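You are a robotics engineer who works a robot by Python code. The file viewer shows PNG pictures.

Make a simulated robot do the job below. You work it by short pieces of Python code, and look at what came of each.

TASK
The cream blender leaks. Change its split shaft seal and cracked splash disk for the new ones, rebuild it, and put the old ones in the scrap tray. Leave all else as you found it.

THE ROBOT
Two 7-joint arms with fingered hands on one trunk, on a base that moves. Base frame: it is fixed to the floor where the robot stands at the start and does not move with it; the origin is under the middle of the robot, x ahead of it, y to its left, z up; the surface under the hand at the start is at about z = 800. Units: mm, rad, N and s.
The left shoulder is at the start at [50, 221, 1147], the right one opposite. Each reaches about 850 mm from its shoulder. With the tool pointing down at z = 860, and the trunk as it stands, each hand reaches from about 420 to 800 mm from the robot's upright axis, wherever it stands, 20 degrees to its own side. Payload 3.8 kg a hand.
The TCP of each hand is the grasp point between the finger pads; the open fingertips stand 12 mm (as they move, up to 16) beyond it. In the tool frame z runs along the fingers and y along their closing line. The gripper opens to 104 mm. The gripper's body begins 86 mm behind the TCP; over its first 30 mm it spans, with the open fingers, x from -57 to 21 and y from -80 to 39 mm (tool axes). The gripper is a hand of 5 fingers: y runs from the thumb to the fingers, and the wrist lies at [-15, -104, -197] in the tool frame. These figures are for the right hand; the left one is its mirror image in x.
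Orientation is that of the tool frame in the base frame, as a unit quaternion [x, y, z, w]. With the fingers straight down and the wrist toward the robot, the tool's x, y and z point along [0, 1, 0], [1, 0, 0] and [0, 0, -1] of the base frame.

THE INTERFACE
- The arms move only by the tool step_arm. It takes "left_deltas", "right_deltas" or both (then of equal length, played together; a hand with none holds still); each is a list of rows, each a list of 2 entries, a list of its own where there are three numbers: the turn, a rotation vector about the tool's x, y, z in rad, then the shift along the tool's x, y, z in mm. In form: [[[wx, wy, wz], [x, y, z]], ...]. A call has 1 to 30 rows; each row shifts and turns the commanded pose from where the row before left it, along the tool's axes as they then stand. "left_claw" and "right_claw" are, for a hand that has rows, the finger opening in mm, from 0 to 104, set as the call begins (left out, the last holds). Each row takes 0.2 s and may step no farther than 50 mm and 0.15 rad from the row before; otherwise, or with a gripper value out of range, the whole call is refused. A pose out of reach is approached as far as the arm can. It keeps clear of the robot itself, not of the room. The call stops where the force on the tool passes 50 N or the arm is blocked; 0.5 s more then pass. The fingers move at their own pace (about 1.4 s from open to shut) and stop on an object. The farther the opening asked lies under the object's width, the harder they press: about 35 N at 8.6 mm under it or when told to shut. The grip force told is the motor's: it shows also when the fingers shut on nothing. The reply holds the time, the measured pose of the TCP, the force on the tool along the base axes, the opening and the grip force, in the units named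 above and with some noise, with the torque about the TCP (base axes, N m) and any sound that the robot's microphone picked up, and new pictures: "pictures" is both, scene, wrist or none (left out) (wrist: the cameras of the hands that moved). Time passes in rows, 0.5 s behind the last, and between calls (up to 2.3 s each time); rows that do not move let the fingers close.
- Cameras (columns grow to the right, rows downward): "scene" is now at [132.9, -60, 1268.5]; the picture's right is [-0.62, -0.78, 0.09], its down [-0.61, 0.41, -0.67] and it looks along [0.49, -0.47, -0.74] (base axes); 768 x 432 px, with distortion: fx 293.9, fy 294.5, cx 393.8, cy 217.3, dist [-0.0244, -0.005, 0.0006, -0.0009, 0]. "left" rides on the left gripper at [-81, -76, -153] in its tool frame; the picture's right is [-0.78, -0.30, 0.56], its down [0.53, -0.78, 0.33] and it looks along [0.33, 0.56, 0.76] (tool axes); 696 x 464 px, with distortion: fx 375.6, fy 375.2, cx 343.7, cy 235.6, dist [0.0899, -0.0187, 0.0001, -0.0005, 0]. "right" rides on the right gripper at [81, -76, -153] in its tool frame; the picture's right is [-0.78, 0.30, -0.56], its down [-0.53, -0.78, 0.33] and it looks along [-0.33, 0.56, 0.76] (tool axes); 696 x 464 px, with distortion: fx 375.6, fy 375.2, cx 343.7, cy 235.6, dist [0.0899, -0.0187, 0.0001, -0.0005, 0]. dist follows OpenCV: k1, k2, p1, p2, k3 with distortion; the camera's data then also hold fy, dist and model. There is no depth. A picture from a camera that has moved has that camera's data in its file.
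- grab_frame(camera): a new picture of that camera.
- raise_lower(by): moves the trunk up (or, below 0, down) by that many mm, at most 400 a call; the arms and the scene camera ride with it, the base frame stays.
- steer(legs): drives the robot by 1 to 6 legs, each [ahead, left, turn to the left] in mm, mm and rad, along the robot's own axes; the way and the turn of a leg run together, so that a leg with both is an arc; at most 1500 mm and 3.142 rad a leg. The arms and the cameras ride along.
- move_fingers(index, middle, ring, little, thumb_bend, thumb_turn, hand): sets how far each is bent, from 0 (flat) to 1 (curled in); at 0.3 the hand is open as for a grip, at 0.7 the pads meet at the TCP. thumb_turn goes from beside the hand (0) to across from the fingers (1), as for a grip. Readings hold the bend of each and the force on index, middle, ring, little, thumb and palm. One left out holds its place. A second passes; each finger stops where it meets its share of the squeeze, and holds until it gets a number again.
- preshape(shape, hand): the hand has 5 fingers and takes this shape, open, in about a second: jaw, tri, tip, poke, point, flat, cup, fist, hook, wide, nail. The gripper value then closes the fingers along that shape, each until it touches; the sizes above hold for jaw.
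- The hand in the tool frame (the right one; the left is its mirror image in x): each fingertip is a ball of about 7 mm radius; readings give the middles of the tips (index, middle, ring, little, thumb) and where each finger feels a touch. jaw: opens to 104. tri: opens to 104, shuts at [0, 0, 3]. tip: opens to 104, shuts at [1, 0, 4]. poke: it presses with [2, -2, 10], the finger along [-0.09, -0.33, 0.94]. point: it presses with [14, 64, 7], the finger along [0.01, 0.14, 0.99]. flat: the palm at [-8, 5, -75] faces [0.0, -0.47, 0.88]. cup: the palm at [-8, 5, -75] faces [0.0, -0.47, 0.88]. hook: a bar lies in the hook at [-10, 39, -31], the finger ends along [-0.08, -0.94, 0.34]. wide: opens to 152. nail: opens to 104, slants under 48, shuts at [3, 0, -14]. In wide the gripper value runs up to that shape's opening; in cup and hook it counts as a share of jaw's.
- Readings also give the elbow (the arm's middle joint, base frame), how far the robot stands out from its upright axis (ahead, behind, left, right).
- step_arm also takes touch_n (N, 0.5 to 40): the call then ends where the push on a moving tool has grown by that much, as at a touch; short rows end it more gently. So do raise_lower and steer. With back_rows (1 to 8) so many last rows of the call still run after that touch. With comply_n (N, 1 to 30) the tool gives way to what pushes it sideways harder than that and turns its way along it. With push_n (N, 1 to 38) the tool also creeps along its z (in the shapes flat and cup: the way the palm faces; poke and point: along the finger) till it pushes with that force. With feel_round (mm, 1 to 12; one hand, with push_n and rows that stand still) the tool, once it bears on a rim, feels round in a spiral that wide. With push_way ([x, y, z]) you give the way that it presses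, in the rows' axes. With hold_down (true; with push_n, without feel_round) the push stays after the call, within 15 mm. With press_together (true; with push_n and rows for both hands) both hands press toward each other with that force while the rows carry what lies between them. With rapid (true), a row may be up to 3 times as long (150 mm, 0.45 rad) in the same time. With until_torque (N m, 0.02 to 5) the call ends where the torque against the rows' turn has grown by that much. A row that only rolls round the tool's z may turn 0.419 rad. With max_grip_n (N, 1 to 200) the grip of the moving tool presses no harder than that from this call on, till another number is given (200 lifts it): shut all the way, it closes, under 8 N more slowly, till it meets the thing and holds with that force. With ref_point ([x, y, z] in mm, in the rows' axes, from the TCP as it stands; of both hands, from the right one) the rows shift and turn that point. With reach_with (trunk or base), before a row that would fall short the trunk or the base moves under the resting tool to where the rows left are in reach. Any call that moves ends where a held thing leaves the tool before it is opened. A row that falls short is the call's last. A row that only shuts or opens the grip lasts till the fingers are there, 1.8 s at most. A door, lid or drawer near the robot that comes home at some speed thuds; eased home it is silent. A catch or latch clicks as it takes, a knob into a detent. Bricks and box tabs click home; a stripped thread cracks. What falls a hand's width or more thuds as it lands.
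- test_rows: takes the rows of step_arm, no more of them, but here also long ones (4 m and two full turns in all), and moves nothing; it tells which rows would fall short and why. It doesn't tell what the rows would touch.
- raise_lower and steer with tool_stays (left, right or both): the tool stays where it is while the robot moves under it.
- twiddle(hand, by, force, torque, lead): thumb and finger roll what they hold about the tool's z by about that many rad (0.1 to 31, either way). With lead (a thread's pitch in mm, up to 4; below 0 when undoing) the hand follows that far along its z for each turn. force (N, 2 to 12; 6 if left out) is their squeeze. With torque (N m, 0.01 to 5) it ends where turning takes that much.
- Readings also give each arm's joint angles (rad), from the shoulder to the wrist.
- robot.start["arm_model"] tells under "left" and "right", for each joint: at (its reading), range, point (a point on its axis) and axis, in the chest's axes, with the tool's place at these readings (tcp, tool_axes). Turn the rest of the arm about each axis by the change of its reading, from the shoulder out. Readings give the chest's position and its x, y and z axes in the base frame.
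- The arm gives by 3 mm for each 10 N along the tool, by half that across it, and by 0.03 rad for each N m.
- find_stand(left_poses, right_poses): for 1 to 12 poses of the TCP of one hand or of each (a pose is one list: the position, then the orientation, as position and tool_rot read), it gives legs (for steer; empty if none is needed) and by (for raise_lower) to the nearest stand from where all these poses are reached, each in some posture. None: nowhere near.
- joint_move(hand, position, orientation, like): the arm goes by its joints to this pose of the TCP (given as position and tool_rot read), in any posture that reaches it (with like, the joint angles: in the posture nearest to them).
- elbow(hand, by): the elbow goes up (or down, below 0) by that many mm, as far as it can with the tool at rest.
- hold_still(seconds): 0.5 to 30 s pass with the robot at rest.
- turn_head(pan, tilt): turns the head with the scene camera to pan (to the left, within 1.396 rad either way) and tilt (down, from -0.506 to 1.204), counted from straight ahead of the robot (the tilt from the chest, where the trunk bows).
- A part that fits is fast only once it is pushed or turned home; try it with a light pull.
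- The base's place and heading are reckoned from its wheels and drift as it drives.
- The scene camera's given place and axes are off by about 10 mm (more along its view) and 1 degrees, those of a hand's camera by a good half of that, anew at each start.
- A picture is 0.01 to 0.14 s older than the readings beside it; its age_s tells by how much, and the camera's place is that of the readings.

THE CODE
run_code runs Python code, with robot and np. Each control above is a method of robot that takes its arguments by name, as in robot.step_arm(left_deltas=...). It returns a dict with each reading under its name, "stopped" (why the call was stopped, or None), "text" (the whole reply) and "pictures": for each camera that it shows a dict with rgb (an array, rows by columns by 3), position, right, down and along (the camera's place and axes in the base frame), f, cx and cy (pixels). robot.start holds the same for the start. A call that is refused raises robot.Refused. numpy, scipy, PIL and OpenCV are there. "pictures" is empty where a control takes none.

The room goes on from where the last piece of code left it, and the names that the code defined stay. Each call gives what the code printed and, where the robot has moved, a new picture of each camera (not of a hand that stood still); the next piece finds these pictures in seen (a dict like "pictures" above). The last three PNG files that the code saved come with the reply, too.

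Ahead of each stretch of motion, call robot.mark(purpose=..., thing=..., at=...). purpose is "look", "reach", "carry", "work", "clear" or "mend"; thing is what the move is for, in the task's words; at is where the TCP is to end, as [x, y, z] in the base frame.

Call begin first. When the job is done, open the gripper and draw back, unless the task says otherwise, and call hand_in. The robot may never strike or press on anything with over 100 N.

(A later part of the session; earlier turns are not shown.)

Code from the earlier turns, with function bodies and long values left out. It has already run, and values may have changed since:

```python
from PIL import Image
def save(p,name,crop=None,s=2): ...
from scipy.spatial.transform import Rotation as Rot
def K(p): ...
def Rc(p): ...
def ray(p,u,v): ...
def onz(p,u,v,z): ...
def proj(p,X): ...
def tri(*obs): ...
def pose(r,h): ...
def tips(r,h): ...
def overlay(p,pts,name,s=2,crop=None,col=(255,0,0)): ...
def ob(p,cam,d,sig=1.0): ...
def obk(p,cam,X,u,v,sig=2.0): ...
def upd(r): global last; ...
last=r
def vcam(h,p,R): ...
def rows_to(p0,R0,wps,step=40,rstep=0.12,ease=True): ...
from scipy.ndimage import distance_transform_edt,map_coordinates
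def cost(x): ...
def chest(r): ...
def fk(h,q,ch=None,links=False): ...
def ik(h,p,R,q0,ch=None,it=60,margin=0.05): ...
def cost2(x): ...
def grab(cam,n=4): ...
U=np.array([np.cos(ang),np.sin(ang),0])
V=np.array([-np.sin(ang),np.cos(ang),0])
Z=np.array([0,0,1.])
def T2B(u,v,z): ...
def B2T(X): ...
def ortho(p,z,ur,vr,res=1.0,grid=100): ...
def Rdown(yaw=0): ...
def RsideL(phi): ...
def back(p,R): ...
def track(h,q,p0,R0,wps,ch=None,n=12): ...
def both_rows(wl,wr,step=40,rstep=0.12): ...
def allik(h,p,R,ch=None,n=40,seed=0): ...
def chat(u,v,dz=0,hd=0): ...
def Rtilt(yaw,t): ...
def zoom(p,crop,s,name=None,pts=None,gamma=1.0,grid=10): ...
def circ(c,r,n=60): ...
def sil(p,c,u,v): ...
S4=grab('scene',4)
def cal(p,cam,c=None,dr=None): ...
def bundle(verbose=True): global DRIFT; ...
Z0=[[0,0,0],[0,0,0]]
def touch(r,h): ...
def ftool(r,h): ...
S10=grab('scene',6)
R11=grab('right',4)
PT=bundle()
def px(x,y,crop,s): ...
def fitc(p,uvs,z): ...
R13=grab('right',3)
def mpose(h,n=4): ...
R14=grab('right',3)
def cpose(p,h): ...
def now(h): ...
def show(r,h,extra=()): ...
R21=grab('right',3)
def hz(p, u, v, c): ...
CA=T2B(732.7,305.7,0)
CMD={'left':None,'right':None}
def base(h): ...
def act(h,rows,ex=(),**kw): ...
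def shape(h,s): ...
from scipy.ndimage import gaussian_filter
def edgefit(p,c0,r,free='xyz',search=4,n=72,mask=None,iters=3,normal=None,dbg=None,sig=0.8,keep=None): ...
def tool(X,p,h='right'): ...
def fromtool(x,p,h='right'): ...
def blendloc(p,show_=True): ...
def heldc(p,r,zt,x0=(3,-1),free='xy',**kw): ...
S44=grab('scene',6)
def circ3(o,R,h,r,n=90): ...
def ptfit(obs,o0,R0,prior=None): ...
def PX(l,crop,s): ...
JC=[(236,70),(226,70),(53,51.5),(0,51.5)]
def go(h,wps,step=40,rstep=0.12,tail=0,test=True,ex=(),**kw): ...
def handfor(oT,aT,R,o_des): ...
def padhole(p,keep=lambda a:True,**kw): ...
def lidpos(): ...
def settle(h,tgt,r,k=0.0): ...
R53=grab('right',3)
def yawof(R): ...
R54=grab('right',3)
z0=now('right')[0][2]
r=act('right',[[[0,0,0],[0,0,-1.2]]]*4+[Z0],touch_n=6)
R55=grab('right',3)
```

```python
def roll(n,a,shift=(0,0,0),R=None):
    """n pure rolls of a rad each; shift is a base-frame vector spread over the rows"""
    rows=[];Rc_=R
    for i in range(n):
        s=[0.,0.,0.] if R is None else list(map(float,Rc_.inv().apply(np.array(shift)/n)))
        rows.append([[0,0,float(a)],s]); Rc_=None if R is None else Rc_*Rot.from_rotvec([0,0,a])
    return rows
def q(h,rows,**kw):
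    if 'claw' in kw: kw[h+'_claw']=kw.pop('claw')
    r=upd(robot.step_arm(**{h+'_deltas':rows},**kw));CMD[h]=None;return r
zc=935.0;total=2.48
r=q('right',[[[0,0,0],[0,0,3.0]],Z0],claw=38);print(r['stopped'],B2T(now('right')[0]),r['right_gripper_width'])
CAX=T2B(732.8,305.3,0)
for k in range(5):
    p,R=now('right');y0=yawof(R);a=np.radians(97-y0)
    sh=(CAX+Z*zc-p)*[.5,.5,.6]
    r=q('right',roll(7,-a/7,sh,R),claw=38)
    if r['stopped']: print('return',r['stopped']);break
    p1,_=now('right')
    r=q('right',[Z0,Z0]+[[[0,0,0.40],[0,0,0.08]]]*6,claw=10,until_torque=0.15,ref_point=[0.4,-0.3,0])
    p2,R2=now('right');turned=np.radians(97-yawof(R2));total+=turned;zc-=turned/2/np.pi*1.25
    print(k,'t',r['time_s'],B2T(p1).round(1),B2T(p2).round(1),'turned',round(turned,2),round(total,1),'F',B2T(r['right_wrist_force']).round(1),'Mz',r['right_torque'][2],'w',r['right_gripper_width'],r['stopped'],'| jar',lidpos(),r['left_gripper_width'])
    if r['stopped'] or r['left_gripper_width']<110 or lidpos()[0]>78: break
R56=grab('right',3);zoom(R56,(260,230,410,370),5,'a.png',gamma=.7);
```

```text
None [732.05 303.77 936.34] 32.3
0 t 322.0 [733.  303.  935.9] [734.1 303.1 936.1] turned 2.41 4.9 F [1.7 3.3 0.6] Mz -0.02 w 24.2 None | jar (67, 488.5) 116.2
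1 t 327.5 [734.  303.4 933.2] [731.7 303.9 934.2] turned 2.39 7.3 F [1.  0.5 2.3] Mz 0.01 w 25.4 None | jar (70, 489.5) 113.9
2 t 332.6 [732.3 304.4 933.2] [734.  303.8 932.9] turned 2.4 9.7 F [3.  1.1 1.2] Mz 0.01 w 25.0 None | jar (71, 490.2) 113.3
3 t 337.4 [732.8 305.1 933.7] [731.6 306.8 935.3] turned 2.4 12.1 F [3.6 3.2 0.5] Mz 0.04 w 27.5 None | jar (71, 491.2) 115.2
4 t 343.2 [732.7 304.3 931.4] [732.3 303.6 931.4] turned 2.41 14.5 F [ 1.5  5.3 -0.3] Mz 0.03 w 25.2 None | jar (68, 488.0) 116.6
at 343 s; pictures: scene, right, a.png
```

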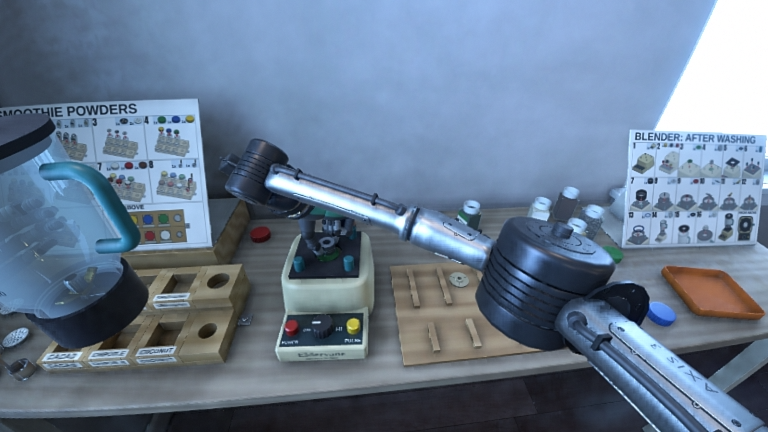

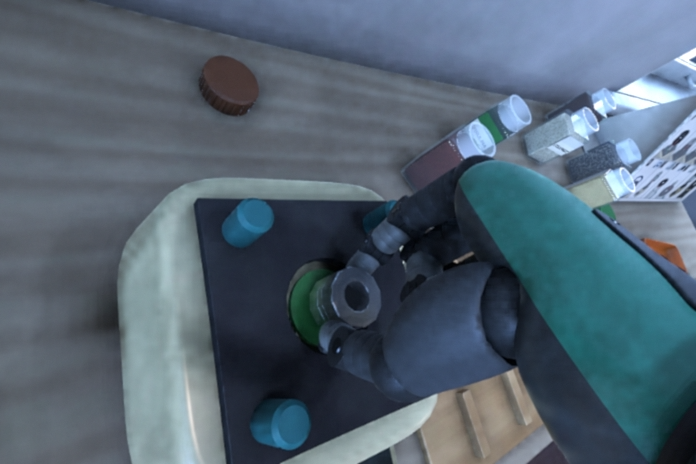

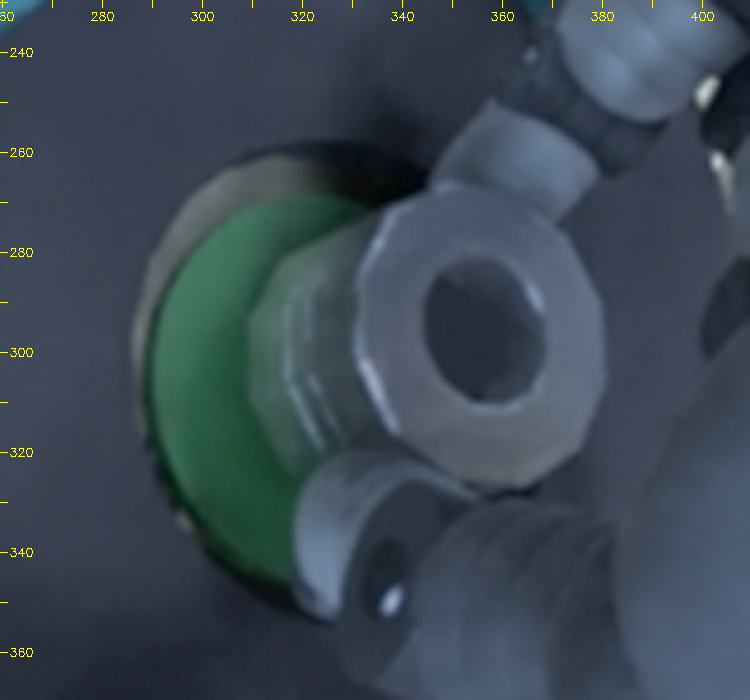

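```python
def ctop(p):
    c_=cal(p,'right');a=heldc(p,7,-5,x0=(0.5,0),free='xyr',search=4)[0];uv=proj(c_,fromtool(a,p))
    ph=fromtool(padhole(p)[0],p);return sil(c_,ph,*uv)
print(ctop(R13),ctop(R14),ctop(R21),ctop(R53),ctop(R54),ctop(R56))
zc=931.8
for k in range(6):
    p,R=now('right');y0=yawof(R);a=np.radians(97-y0)
    sh=(CAX+Z*zc-p)*[.5,.5,.6]
    r=q('right',[Z0]+roll(7,-a/7,sh,R),claw=39)
    if r['stopped']: print('return',r['stopped']);break
    p1,_=now('right');Rk=grab('right',2)
    r=q('right',[Z0,Z0]+[[[0,0,0.40],[0,0,0.08]]]*6,claw=10,until_torque=0.15,ref_point=[0.4,-0.3,0])
    p2,R2=now('right');turned=np.radians(97-yawof(R2));total+=turned;zc=max(930.5,zc-turned/2/np.pi*1.25)
    print(k,'t',r['time_s'],'top',ctop(Rk),B2T(p1).round(1),B2T(p2).round(1),'turned',round(turned,2),round(total,1),'F',B2T(r['right_wrist_force']).round(1),'Mz',r['right_torque'][2],'w',r['right_gripper_width'],r['stopped'],'| jar',lidpos(),r['left_gripper_width'])
    if r['stopped'] or r['left_gripper_width']<110 or lidpos()[0]>80: break
R56=grab('right',3);zoom(R56,(260,230,410,370),5,'a.png',gamma=.7);
```

```text
(np.float64(0.1), np.float64(934.6)) (np.float64(0.0), np.float64(934.4)) (np.float64(0.1), np.float64(935.9)) (np.float64(0.9), np.float64(934.5)) (np.float64(0.3), np.float64(939.1)) (np.float64(0.2), np.float64(937.2))
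0 t 349.3 top (np.float64(1.8), np.float64(927.6)) [730.2 301.9 931.3] [732.  302.9 931.6] turned 2.4 16.9 F [4.  5.8 1.2] Mz 0.04 w 25.4 None | jar (74, 492.1) 115.4
1 t 355.9 top (np.float64(2.4), np.float64(929.7)) [732.3 304.1 930.3] [734.3 304.2 930. ] turned 2.39 19.3 F [ 3.8  5.  -0.8] Mz 0.02 w 25.0 None | jar (77, 493.5) 113.9
2 t 362.7 top (np.float64(3.2), np.float64(927.6)) [729.5 304.  930.3] [733.8 303.7 931.9] turned 2.4 21.7 F [6.1 6.5 3. ] Mz 0.04 w 24.2 None | jar (78, 494.0) 115.0
3 t 370.2 top (np.float64(2.9), np.float64(926.4)) [729.7 304.1 929.3] [733.4 305.5 929.1] turned 2.4 24.1 F [7.2 5.8 1.5] Mz 0.07 w 25.6 None | jar (71, 490.6) 114.1
4 t 377.2 top (np.float64(2.1), np.float64(925.8)) [730.3 303.5 928.9] [733.4 304.2 929.5] turned 2.4 26.5 F [ 6.5  4.3 -0.3] Mz 0.04 w 25.6 None | jar (76, 492.2) 113.6
5 t 384.1 top (np.float64(2.2), np.float64(924.5)) [730.1 302.1 929.2] [729.8 311.3 931.4] turned 1.5 28.0 F [4.9 8.3 1.1] Mz 0.1 w 25.1 stopped in row 7 (right hand): the torque grew by the amount asked; the commanded pose is now the measured one | jar (77, 492.2) 114.5
at 384 s; pictures: scene, right, a.png
```

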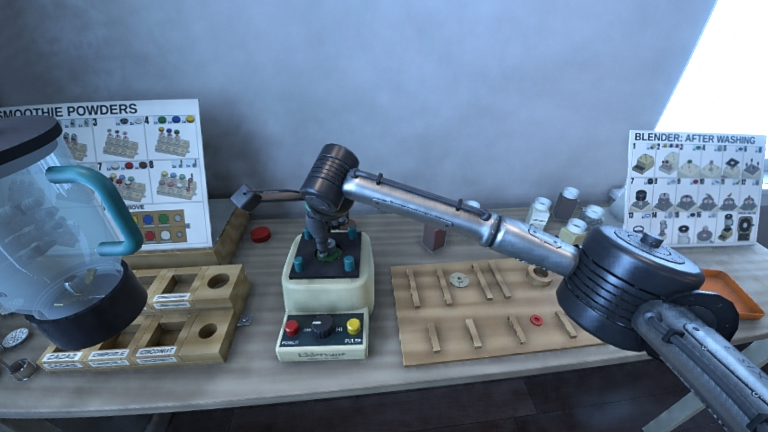

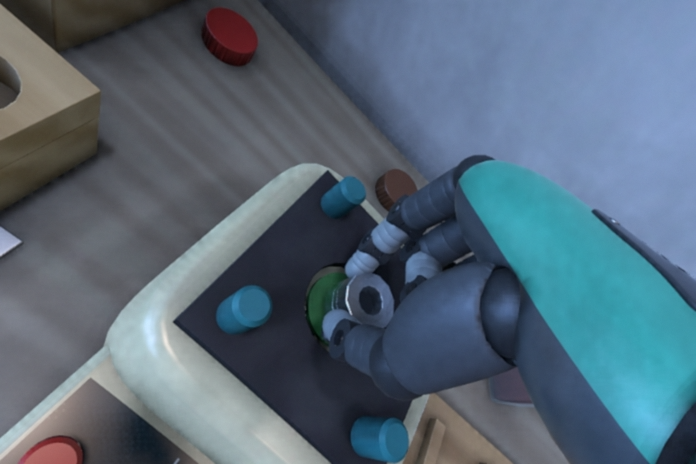

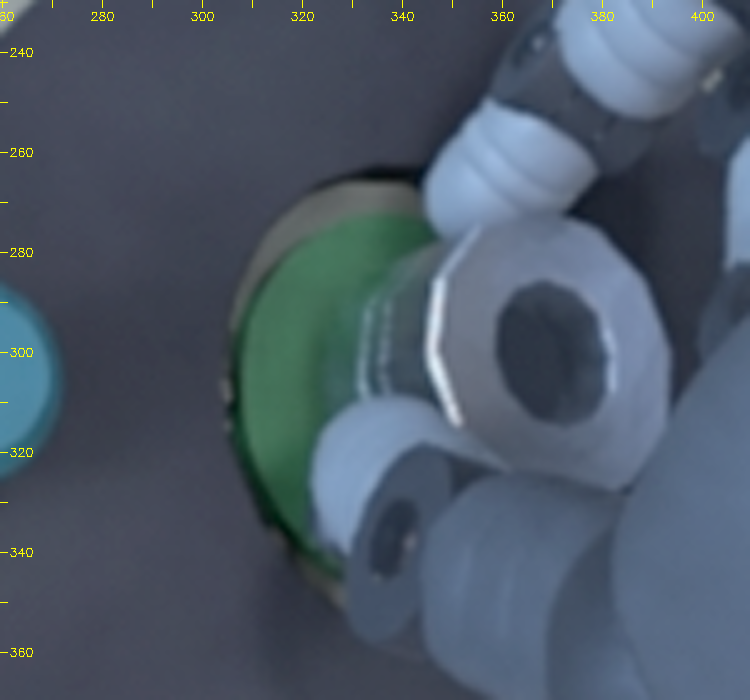

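```python
r=act('right',[Z0,Z0],claw=42)
R57=grab('right',4);S57=grab('scene',4)
def padfit(p,c0=None):
    c_=cal(p,'right');t,R=cpose(p,'right');yaw=yawof(R);best=None
    for du in (-3,0,3):
        for dv in (-3,0,3):
            o=edgefit(c_,(CA if c0 is None else c0)+T2B(du,dv,912),25.6,'xy',search=2.5,n=120,keep=lambda a:44<(a-yaw)%360<189)
            if best is None or o[3]>best[3]: best=o
    return best[0],best[3]
def ctop2(p):
    c_=cal(p,'right');ph,n=padfit(p);best=None
    for z in (932,935,938,941):
        o=edgefit(c_,np.r_[ph[:2],z],7.05,'xy',search=2.5,n=48)
        if best is None or o[3]>best[3]: best=o
    return B2T(ph).round(1),n,best[3],sil(c_,ph,*proj(c_,best[0]))
for nm,pp in (('R11',R11),('R13',R13),('R14',R14),('R21',R21),('R53',R53),('R57',R57)): print(nm,ctop2(pp))
a=zoom(S44,(270,205,385,365),5,grid=0);b=zoom(S57,(270,205,385,365),5,grid=0)
Image.fromarray(np.hstack([zoom(R57,(260,220,420,380),5,gamma=.7),np.stack([a.mean(2),b.mean(2),b.mean(2)],2).astype(np.uint8)])).save('a.png')
print(S44['position'],S57['position'],S44['along']*100,S57['along']*100)
```

```text
t 386.5 stopped: None | T [728.1 309.5 932. ] F [0.5 0.2 0. ] M [ 0.02 -0.01  0.  ] w 42.5 g 0.1 
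R11 (array([733.8, 305.8, 912. ]), 38, 46, (np.float64(0.2), np.float64(934.4)))
R13 (array([733.6, 304.7, 912. ]), 35, 40, (np.float64(0.1), np.float64(934.6)))
R14 (array([731.8, 305.3, 912. ]), 39, 43, (np.float64(0.1), np.float64(934.4)))
R21 (array([733.4, 306.3, 912. ]), 31, 45, (np.float64(0.5), np.float64(936.8)))
R53 (array([732.5, 303.9, 912. ]), 35, 43, (np.float64(0.6), np.float64(939.4)))
Traceback (most recent call last):
  File "code77", line 8, in padfit
    o=edgefit(c_,(CA if c0 is None else c0)+T2B(du,dv,912),25.6,'xy',search=2.5,n=120,keep=lambda a:44<(a-yaw)%360<189)
  File "code50", line 25, in edgefit
    sol=least_squares(f,np.zeros(len(free)),loss='cauchy',f_scale=.3);c,r=un(sol.x)
  File "code50", line 24, in f
    cc,rr=un(x);return ((proj(p,cc+rr*D[ok])-E[ok])*nr[ok]).sum(1)
                         ~~~~^^^^^^^^^^^^^^^
  File "code2", line 12, in proj
    uv,_=cv2.projectPoints(c,np.zeros(3),np.zeros(3),K(p),np.array(p['dist'],float)); return uv[:,0,:].squeeze()
                                                                                             ~~^^^^^^^
TypeError: 'NoneType' object is not subscriptable
at 386 s; pictures: scene, right
```

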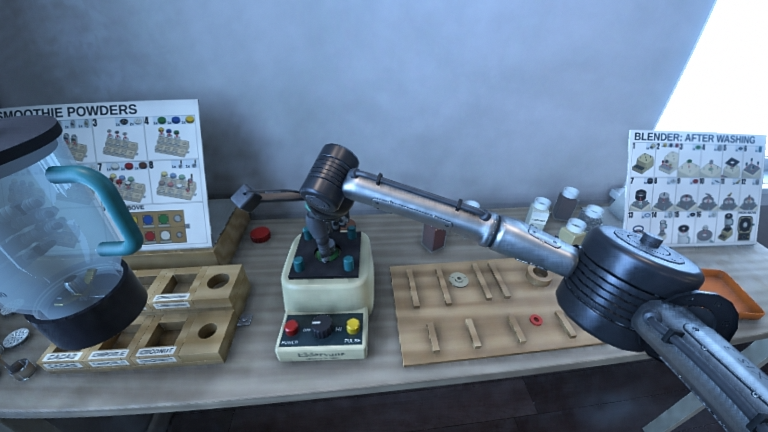

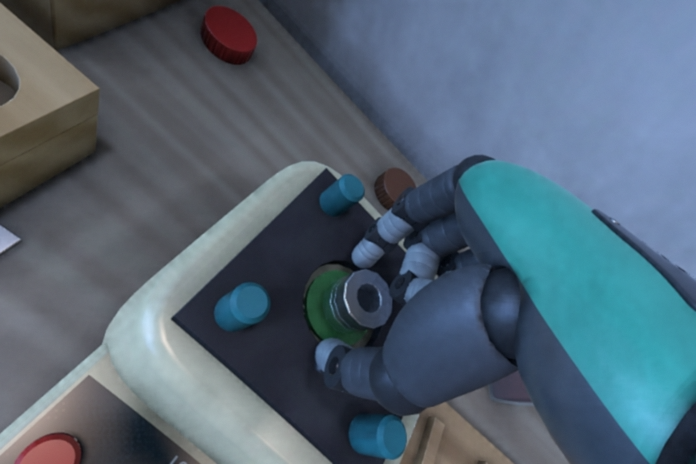

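```python
_ef=edgefit
def edgefit(p,c0,r,*a,**k):
    try: return _ef(p,c0,r,*a,**k)
    except (TypeError,ValueError): return np.array(c0,float),r,9,0
def padfit(p,c0=None):
    c_=cal(p,'right');t,R=cpose(p,'right');yaw=yawof(R);best=None
    for du in (-6,-3,0,3):
        for dv in (-6,-3,0,3):
            o=edgefit(c_,(CA if c0 is None else c0)+T2B(du,dv,912),25.6,'xy',search=2.5,n=120,keep=lambda a:44<(a-yaw)%360<189)
            if best is None or o[3]>best[3]: best=o
    return best[0],best[3]
print(ctop2(R57))
a=zoom(S44,(270,205,385,365),5,grid=0);b=zoom(S57,(270,205,385,365),5,grid=0)
Image.fromarray(np.hstack([zoom(cal(R57,'right'),(260,220,420,380),5,gamma=.7,pts=circ(padfit(R57)[0],25.6)),np.stack([a.mean(2),b.mean(2),b.mean(2)],2).astype(np.uint8)])).save('a.png')
print(S44['position'],S57['position'],S44['along']*100,S57['along']*100,last['robot x, y, heading'])
for nm,s_ in (('S10',S10),('S44',S44),('S57',S57)):
    c_=cal(s_,'scene');print(nm,B2T(edgefit(c_,PT['ybtn'],10,'xy',search=2.5)[0]),B2T(edgefit(c_,PT['rbtn'],10,'xy',search=2.5)[0]),B2T(edgefit(c_,PT['seal']-Z*1,11,'xy',search=2.5)[0]))
```

```text
(array([733.3, 303.1, 912. ]), 24, 40, (np.float64(0.1), np.float64(934.5)))
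[ 379.3   98.1 1285.5] [ 378.5   98.4 1287.6] [ 67.9  -42.64 -59.76] [ 68.02 -42.69 -59.6 ] [231.3, 177.9, -0.433]
S10 [608.17 260.77 858.91] [613.43 365.84 858.91] [612.21 -90.89 810.65]
S44 [608.51 261.06 858.91] [614.62 365.94 858.91] [611.85 -90.88 810.65]
S57 [608.02 260.65 858.91] [614.47 364.61 858.91] [608.18 -86.34 810.65]
at 386 s; pictures: a.png
```

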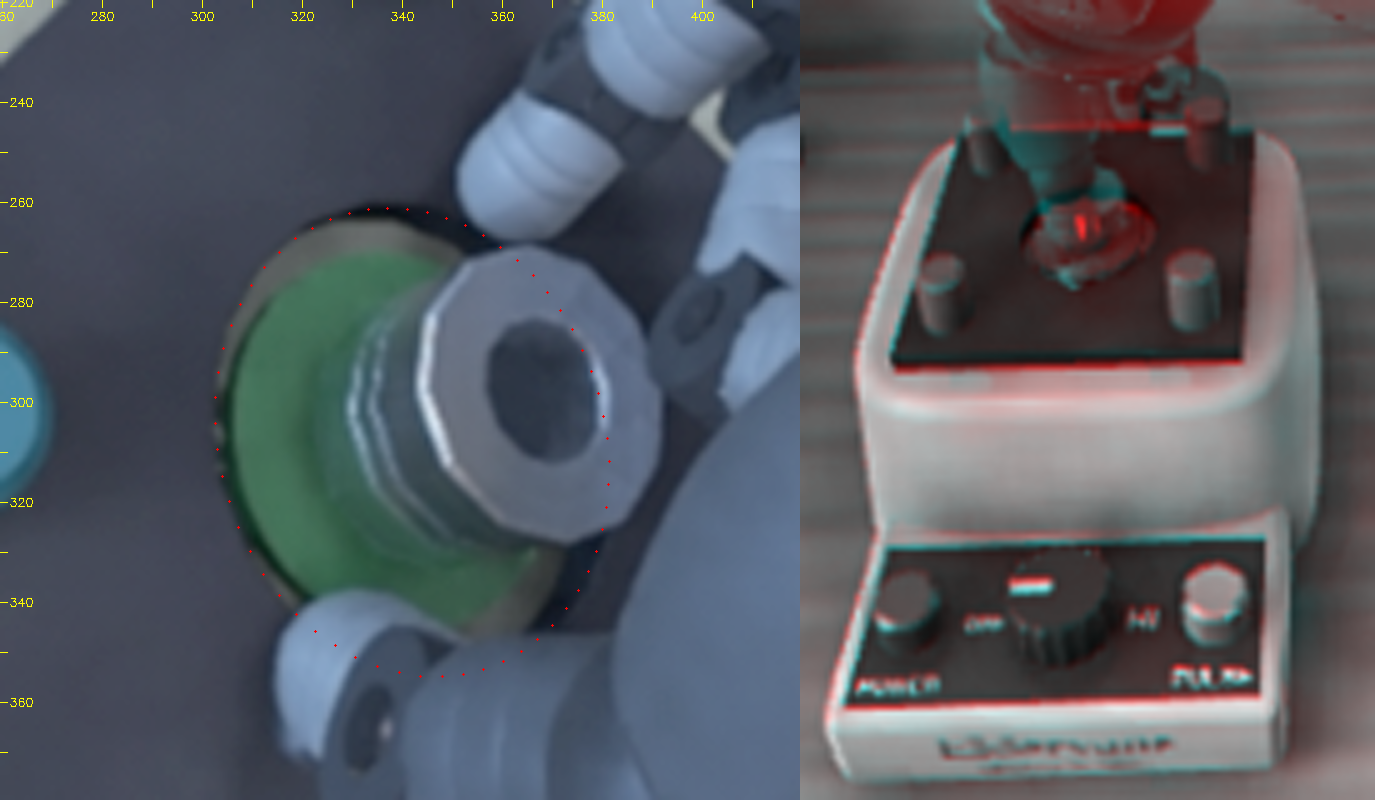

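```python
p,R=now('right');d=(T2B(733.2,303.8,930.5)-p)*.8
r=act('right',[[[0,0,0],list(R.inv().apply(d)/3)]]*3)
r=act('right',[Z0]*2,claw=10,max_grip_n=18,ex=['finger forces']);print(touch(r,'right'))
R58=grab('right',2);y0=yawof(now('right')[1])
r=act('right',[[[0,0,0.06],[0,0,0]]]*10,until_torque=0.2);print(y0-yawof(now('right')[1]),lidpos(),r['left_gripper_width'])
R59=grab('right',2)
Image.fromarray(np.hstack([zoom(R58,(280,230,410,360),5,gamma=.7),zoom(R59,(280,230,410,360),5,gamma=.7)])).save('a.png')
```

```text
t 387.5 stopped: None | T [730.8 305.  928.2] F [0.  0.4 0.3] M [ 0.   -0.01  0.  ] w 42.3 g 0.0 
t 389.0 stopped: None | T [731.4 305.1 929.6] F [ 2.6 -0.   0.4] M [-0.02  0.02 -0.02] w 27.6 g 14.5 finger forces=[14.8, 0.0, 0.0, 0.0, 12.7, 0.0]
['right_touch: [[1.5, 16.6, 4.1], -, -, -, [-0.9, -13.1, 3.0]]']
t 392.3 stopped: stopped in row 9 (right hand): the torque grew by the amount asked; the commanded pose is now the measured one | T [732.4 303.3 932.6] F [ 0.7 -1.6  1.2] M [-0.03 -0.09  0.22] w 25.1 g 17.7 
23.309785439260057 (76, 492.2) 113.8
at 392 s; pictures: scene, right, a.png
```

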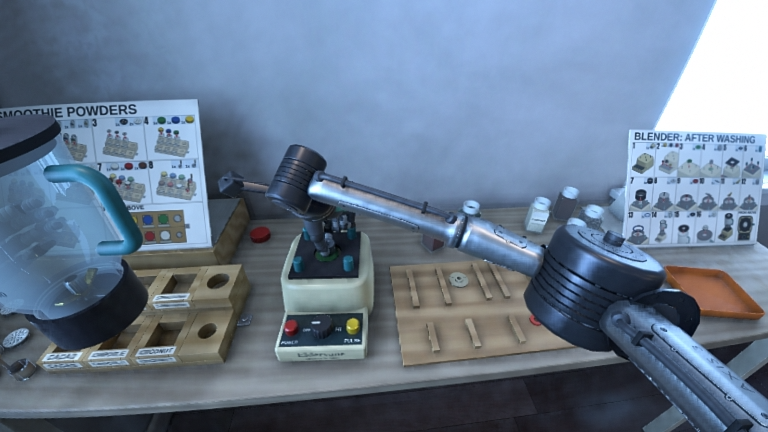

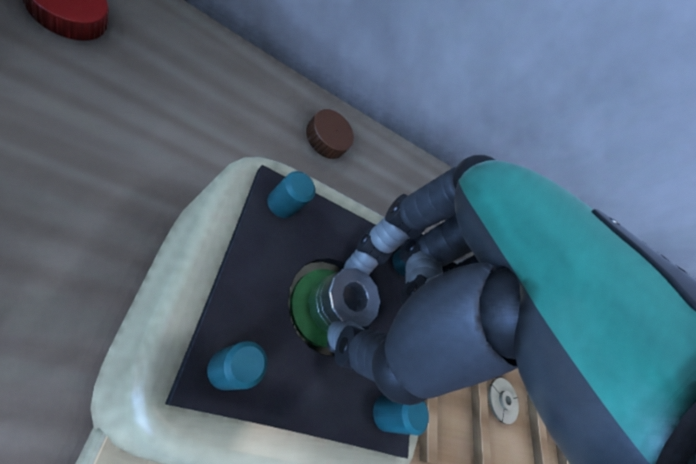

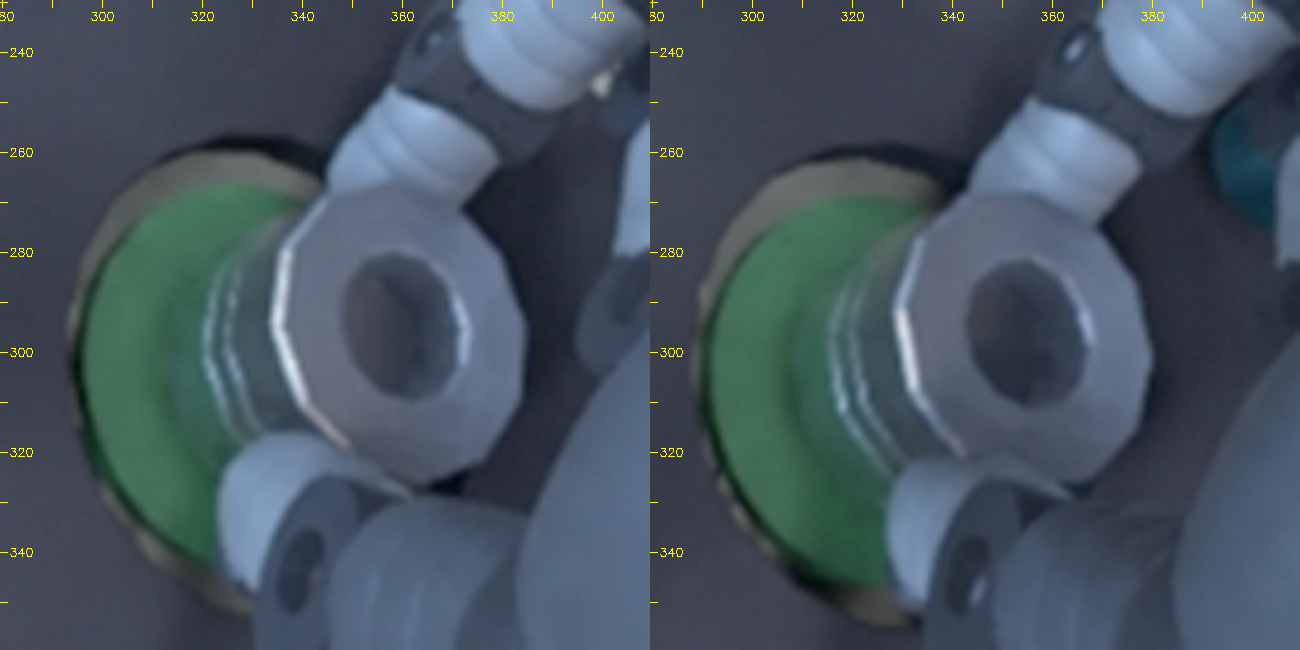

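```python
robot.mark(purpose='clear',thing='drive coupling',at=list(T2B(635,120,1020)))
r=act('right',[[[0,0,-0.05],[0,0,0]],Z0,Z0],claw=44)
p,R=now('right')
r=go('right',[(p+Z*45,R),(T2B(690,220,1005),Rdown(20)),(T2B(635,120,1020),Rdown(45))],step=35)
S60=grab('scene',4);L60=grab('left',3);R60=grab('right',4)
def jaredges(p,o,R,circs,search):
    """edge points on the visible arcs of the jar's circles"""
    im=gaussian_filter(p['rgb'].astype(float),(.7,.7,0));out=[];axis=R.apply(Z)
    for h,r,mode in circs:
        X=circ3(o,R,h,r,48);c=o+axis*h;rad=(X-c)/r;view=p['position']-X;view/=np.linalg.norm(view,axis=1)[:,None]
        near=(rad*view).sum(1)
        above=(p['position']-c)@axis>0
        k=near>0.05 if mode=='near' else (near<-0.05 if mode=='far' else near>-9)
        uv=proj(p,X);t=np.roll(uv,-1,0)-np.roll(uv,1,0);nr=np.c_[t[:,1],-t[:,0]];nr/=np.linalg.norm(nr,axis=1)[:,None]
        k&=(uv[:,0]>6)&(uv[:,0]<im.shape[1]-7)&(uv[:,1]>6)&(uv[:,1]<im.shape[0]-7)
        s=np.arange(-search,search+.01,.2);E=[]
        for a,n_ in zip(uv[k],nr[k]):
            Q=a+s[:,None]*n_
            f=lambda Q:np.stack([map_coordinates(im[...,j],[Q[:,1],Q[:,0]],order=1,mode='nearest') for j in range(3)],-1)
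            g=np.linalg.norm(f(Q+.6*n_)-f(Q-.6*n_),axis=1);j=g.argmax()
            if g[j]>6 and 0<j<len(s)-1: E.append(Q[j])
        if len(E)>1: out.append((p,h,r,E))
    return out
def jarfit(pics,o,R,searches=(7,4,2.5),collar=True,lid=True):
    for s in searches:
        obs=[]
        for p,cam in pics:
            c_=cal(p,cam)
            if cam=='left': obs+=jaredges(c_,o,R,[(236,70,'near'),(226,70,'near')],s*1.3)
            else: obs+=jaredges(c_,o,R,([(236,70,'far'),(226,70,'near')] if lid else [])+([(53,51.5,'near'),(0,51.5,'near')] if collar else []),s*(.7 if cam=='scene' else 1))
        o,R,e=ptfit(obs,o,R)
    return o,R,e
pl,Rl=now('left');a0=np.array([-0.985,0.0,0.15]);a0/=np.linalg.norm(a0)
o_=pl+Rl.apply([133,-1,-13]);a_=Rl.apply(a0);oJ,RJar,e=jarfit([(L60,'left'),(S60,'scene')],o_,Rot.from_rotvec(np.cross(Z,a_)),searches=(9,7,5,3))
oT=Rl.inv().apply(oJ-pl);aT=Rl.inv().apply(RJar.apply(Z));print(e,'in tool: base',oT,'axis',aT,'axis at x=0',oT+aT*(-oT[0]/aT[0]))
pts=np.vstack([circ3(oJ,RJar,h,r,90) for h,r in JC])
Image.fromarray(np.hstack([zoom(cal(L60,'left'),(350,40,696,460),2,gamma=.7,pts=pts),zoom(cal(S60,'scene'),(0,90,170,370),3,gamma=.6,pts=pts)])).save('a.png')
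zoom(R60,(200,20,420,200),5,'b.png',gamma=.7);
```

```text
t 393.4 stopped: None | T [733.  305.4 929.1] F [0.3 0.1 0.1] M [-0.01  0.02  0.03] w 45.2 g 0.0 
t 396.1 stopped: None | T [ 634.   117.5 1022.6] F [0.3 0.  0.5] M [-0.    0.03  0.02] w 45.0 g 0.0 
0.9764067978433197 in tool: base [134.5   -2.67 -10.84] axis [-0.99  0.    0.17] axis at x=0 [ 0.   -2.67 12.16]
at 396 s; pictures: scene, right, a.png, b.png
```

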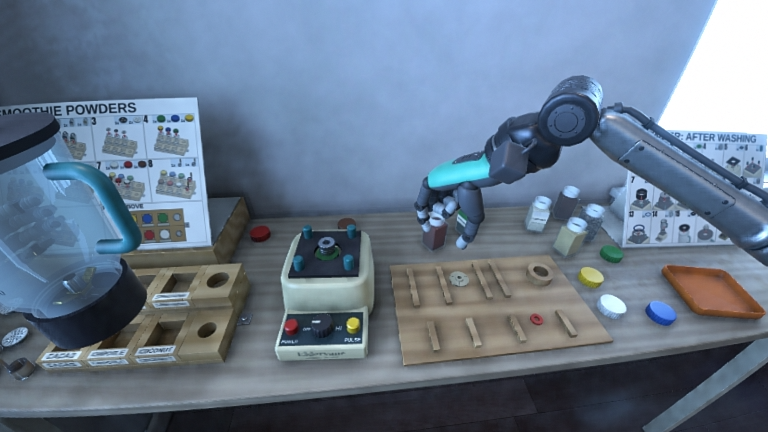

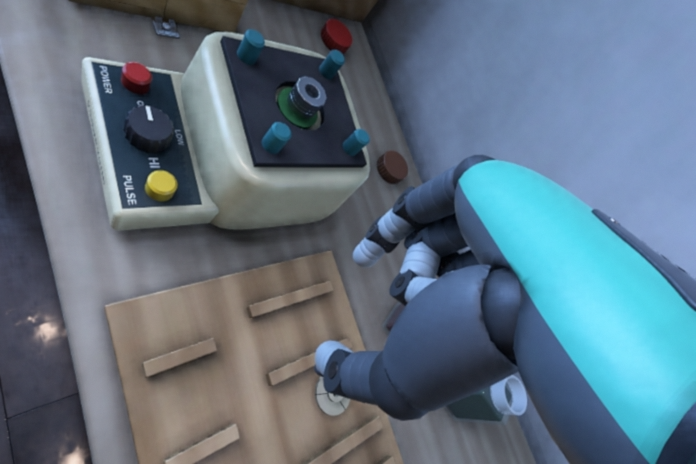

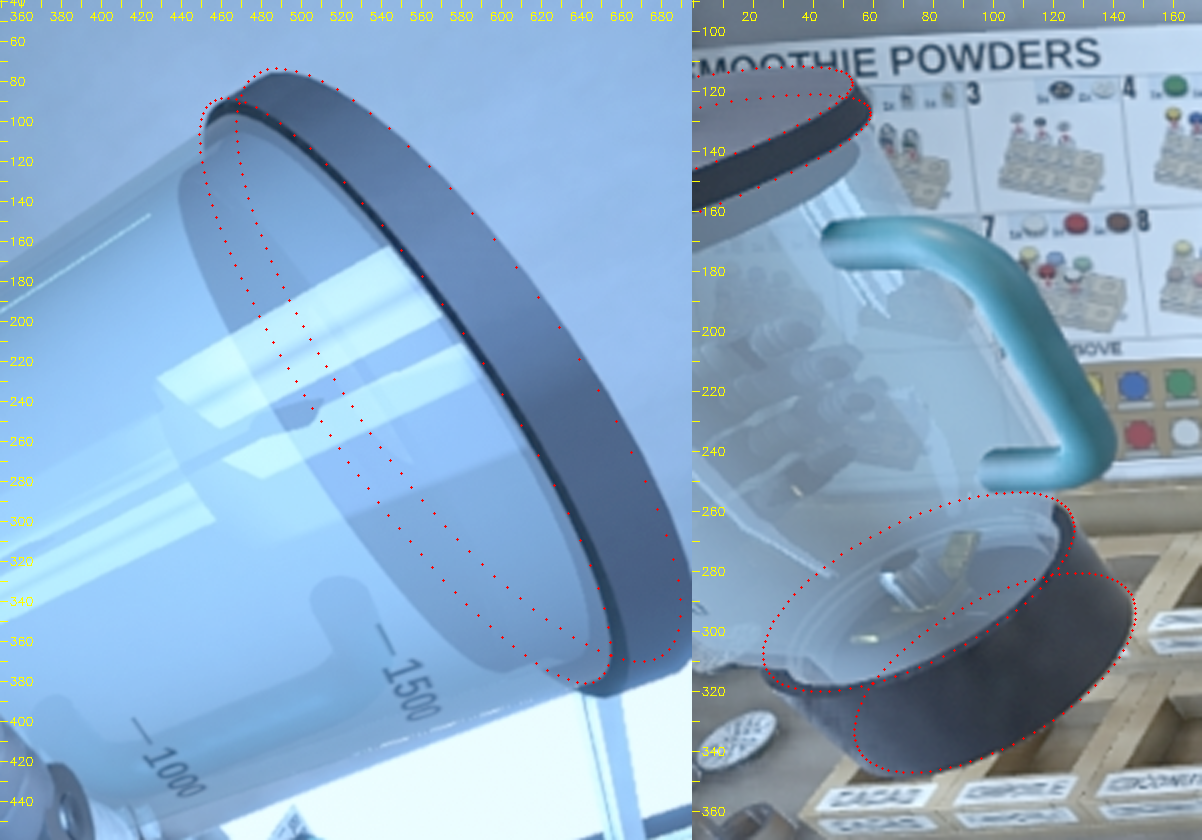

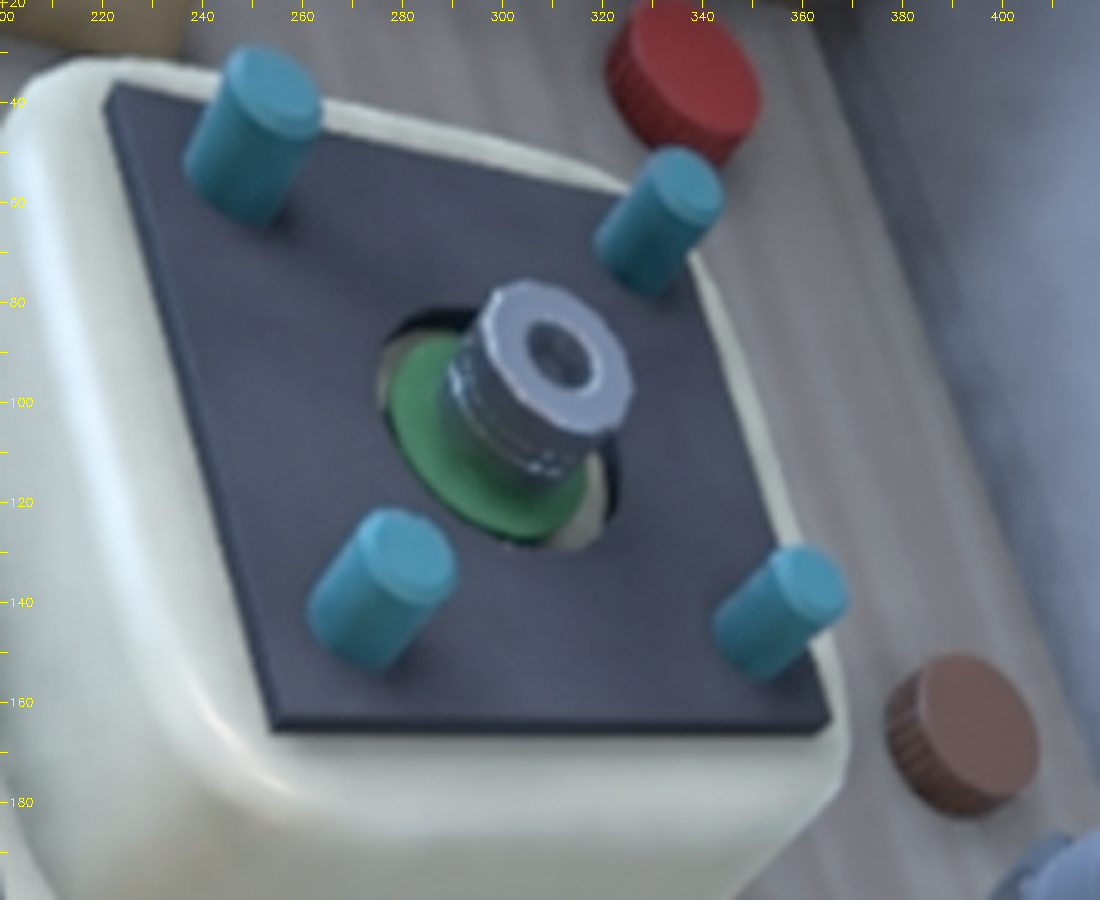

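```python
c60=cal(R60,'right');pp=[onz(c60,u,v,935.3) for u,v in ((253.7,37.7),(336.7,56.7),(281.1,130.7),(361.5,136.5))];print(B2T(np.mean(pp,0)),B2T(onz(c60,311.3,90.5,934.8)))
PADC=T2B(733.3,305.3,912)
pH,RH=handfor(oT,aT,Rl,PADC+Z*36)
robot.mark(purpose='carry',thing='blender jar with collar',at=list(pH-Z*36))
CMD['left']=None
r=go('left',[(pH+Z*24+T2B(-25,45,0),RH),(pH+Z*18,RH),(pH,RH)],step=30,tail=1)
S61=grab('scene',4);L61=grab('left',3);R61=grab('right',4)
pl,Rl=now('left');o_=pl+Rl.apply(oT);a_=Rl.apply(aT);Rj=Rot.from_rotvec(np.cross(Z,a_))
oJ,RJar,e=jarfit([(L61,'left'),(S61,'scene'),(R61,'right')],o_,Rj,searches=(9,7,5,3));print(e,B2T(o_),B2T(oJ),B2T(RJar.apply(Z)))
pts=np.vstack([circ3(oJ,RJar,h,r,60) for h,r in JC])
Image.fromarray(np.hstack([zoom(cal(L61,'left'),(400,20,696,420),2,gamma=.7,pts=pts),zoom(cal(S61,'scene'),(240,80,400,280),4,gamma=.6,pts=pts)])).save('a.png')
zoom(cal(R61,'right'),(220,0,420,180),5,'b.png',gamma=.6,pts=pts);
```

```text
[733.34 304.06 935.3 ] [733.74 304.35 934.8 ]
t 399.9 stopped: None | T [ 730.9  315.8 1080.4] F [ 0.3 -0.3 -7.8] M [ 0.13 -0.03 -0.02] w 114.0 g 18.5 
0.9415711564929693 [733.14 304.35 945.95] [732.56 302.67 946.15] [ 0.01 -0.02  1.  ]
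at 400 s; pictures: scene, left, a.png, b.png
```

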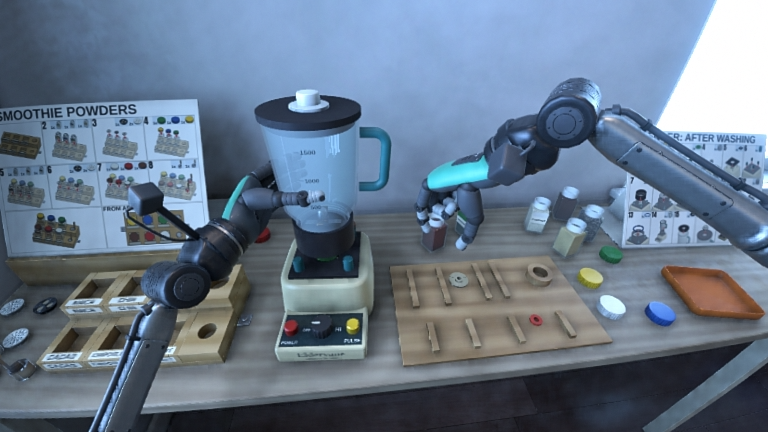

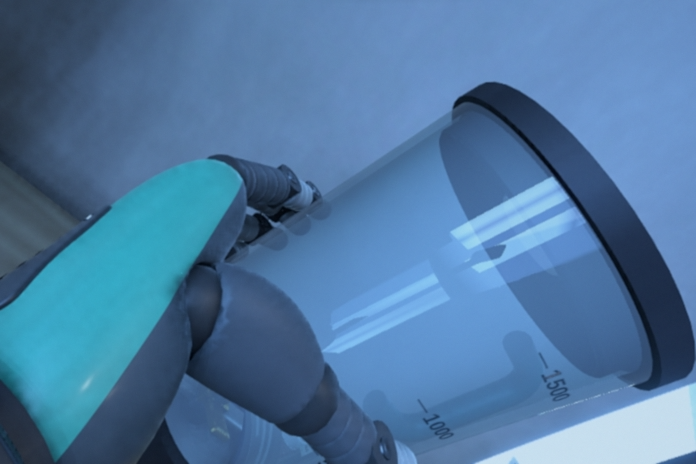

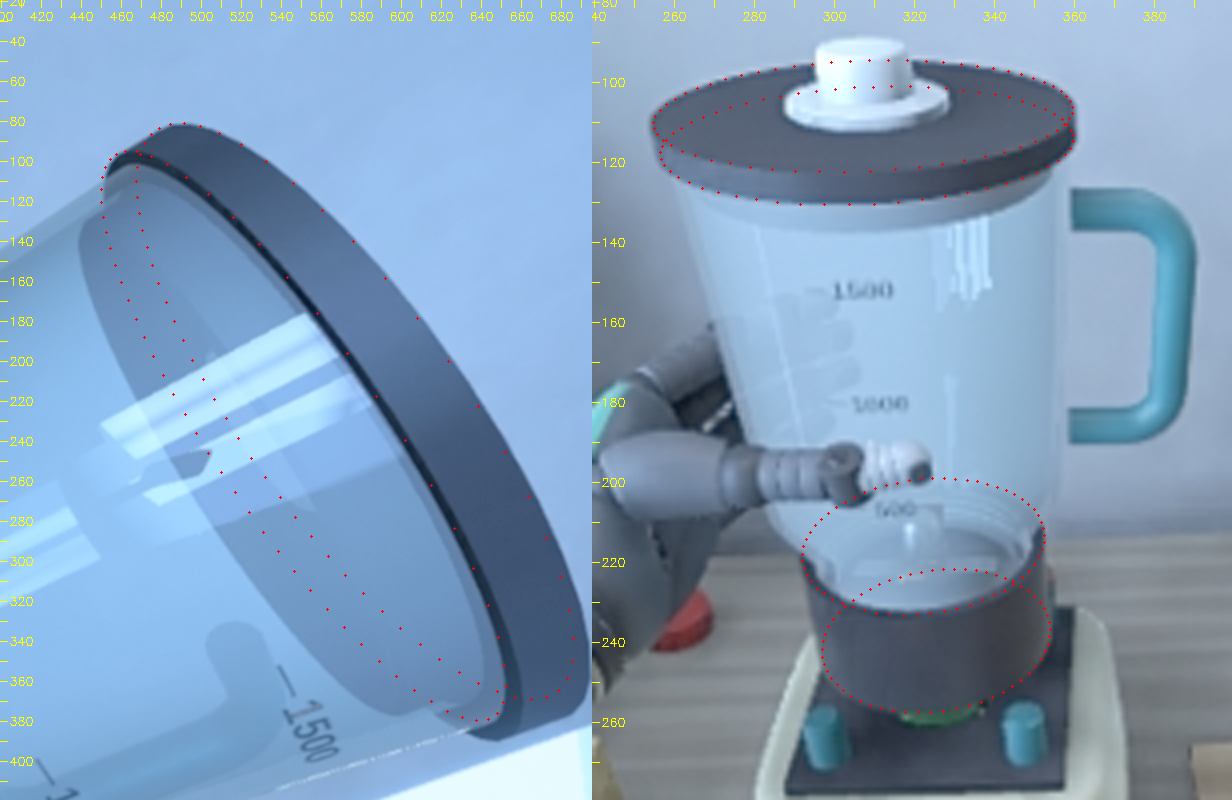

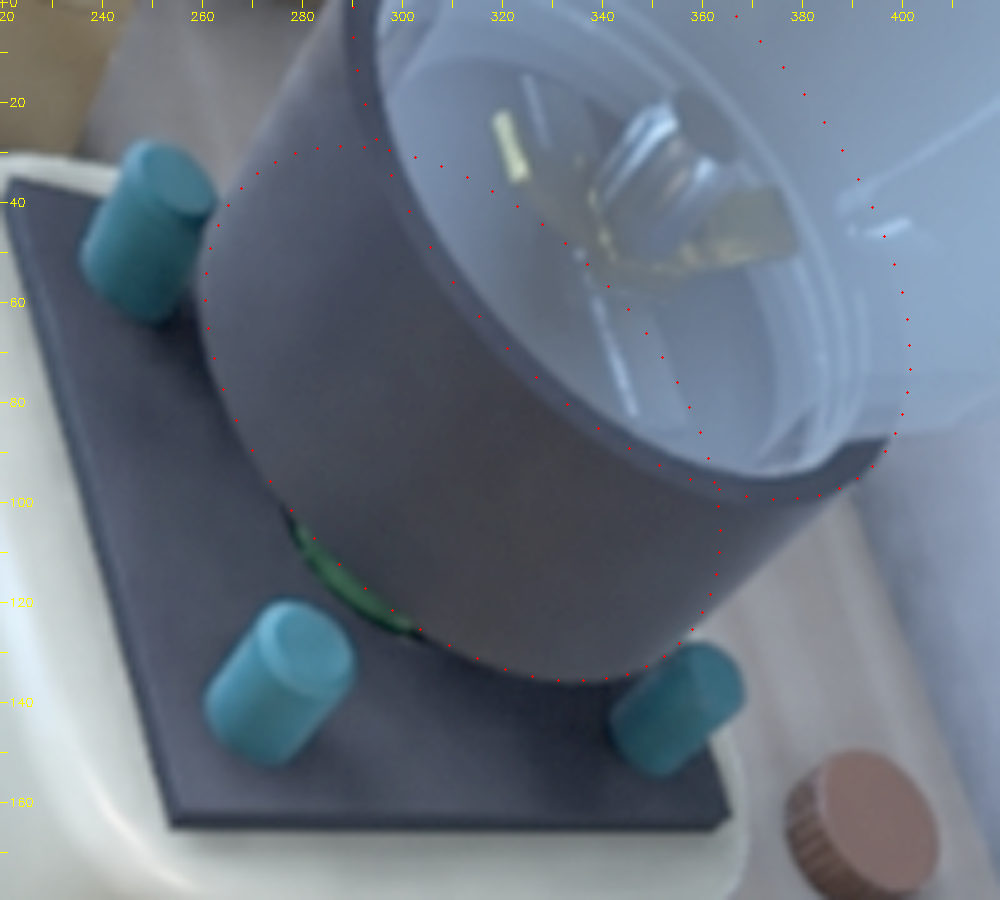

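```python
oT=Rl.inv().apply(oJ-pl);aT=Rl.inv().apply(RJar.apply(Z))
pH,RH=handfor(oT,aT,Rl,T2B(733.1,304.0,912))
CMD['left']=None
r=go('left',[(pH+Z*28,RH),(pH-Z*6,RH)],step=4.5,touch_n=7,ex=['finger forces']);print(B2T(pH))
S62=grab('scene',4);R62=grab('right',4)
a=zoom(S4,(250,100,400,290),5,grid=0);b=zoom(S62,(250,100,400,290),5,grid=0)
Image.fromarray(np.hstack([zoom(R62,(220,0,420,190),5,gamma=.6),np.stack([a.mean(2),b.mean(2),b.mean(2)],2).astype(np.uint8)])).save('a.png')
```

```text
t 401.6 stopped: stopped in row 6 (left hand): the force on the tool changed by as much as was asked; the commanded pose now lies on the row's line, as far along as the tool got | T [ 729.4  319.3 1068. ] F [ 0.8 -0.3 -4. ] M [ 0.1  -0.03  0.03] w 114.2 g 17.8 finger forces=[10.9, 3.8, 1.9, 4.7, 20.8, 0.1]
[ 729.82  319.22 1046.01]
at 402 s; pictures: scene, left, a.png
```

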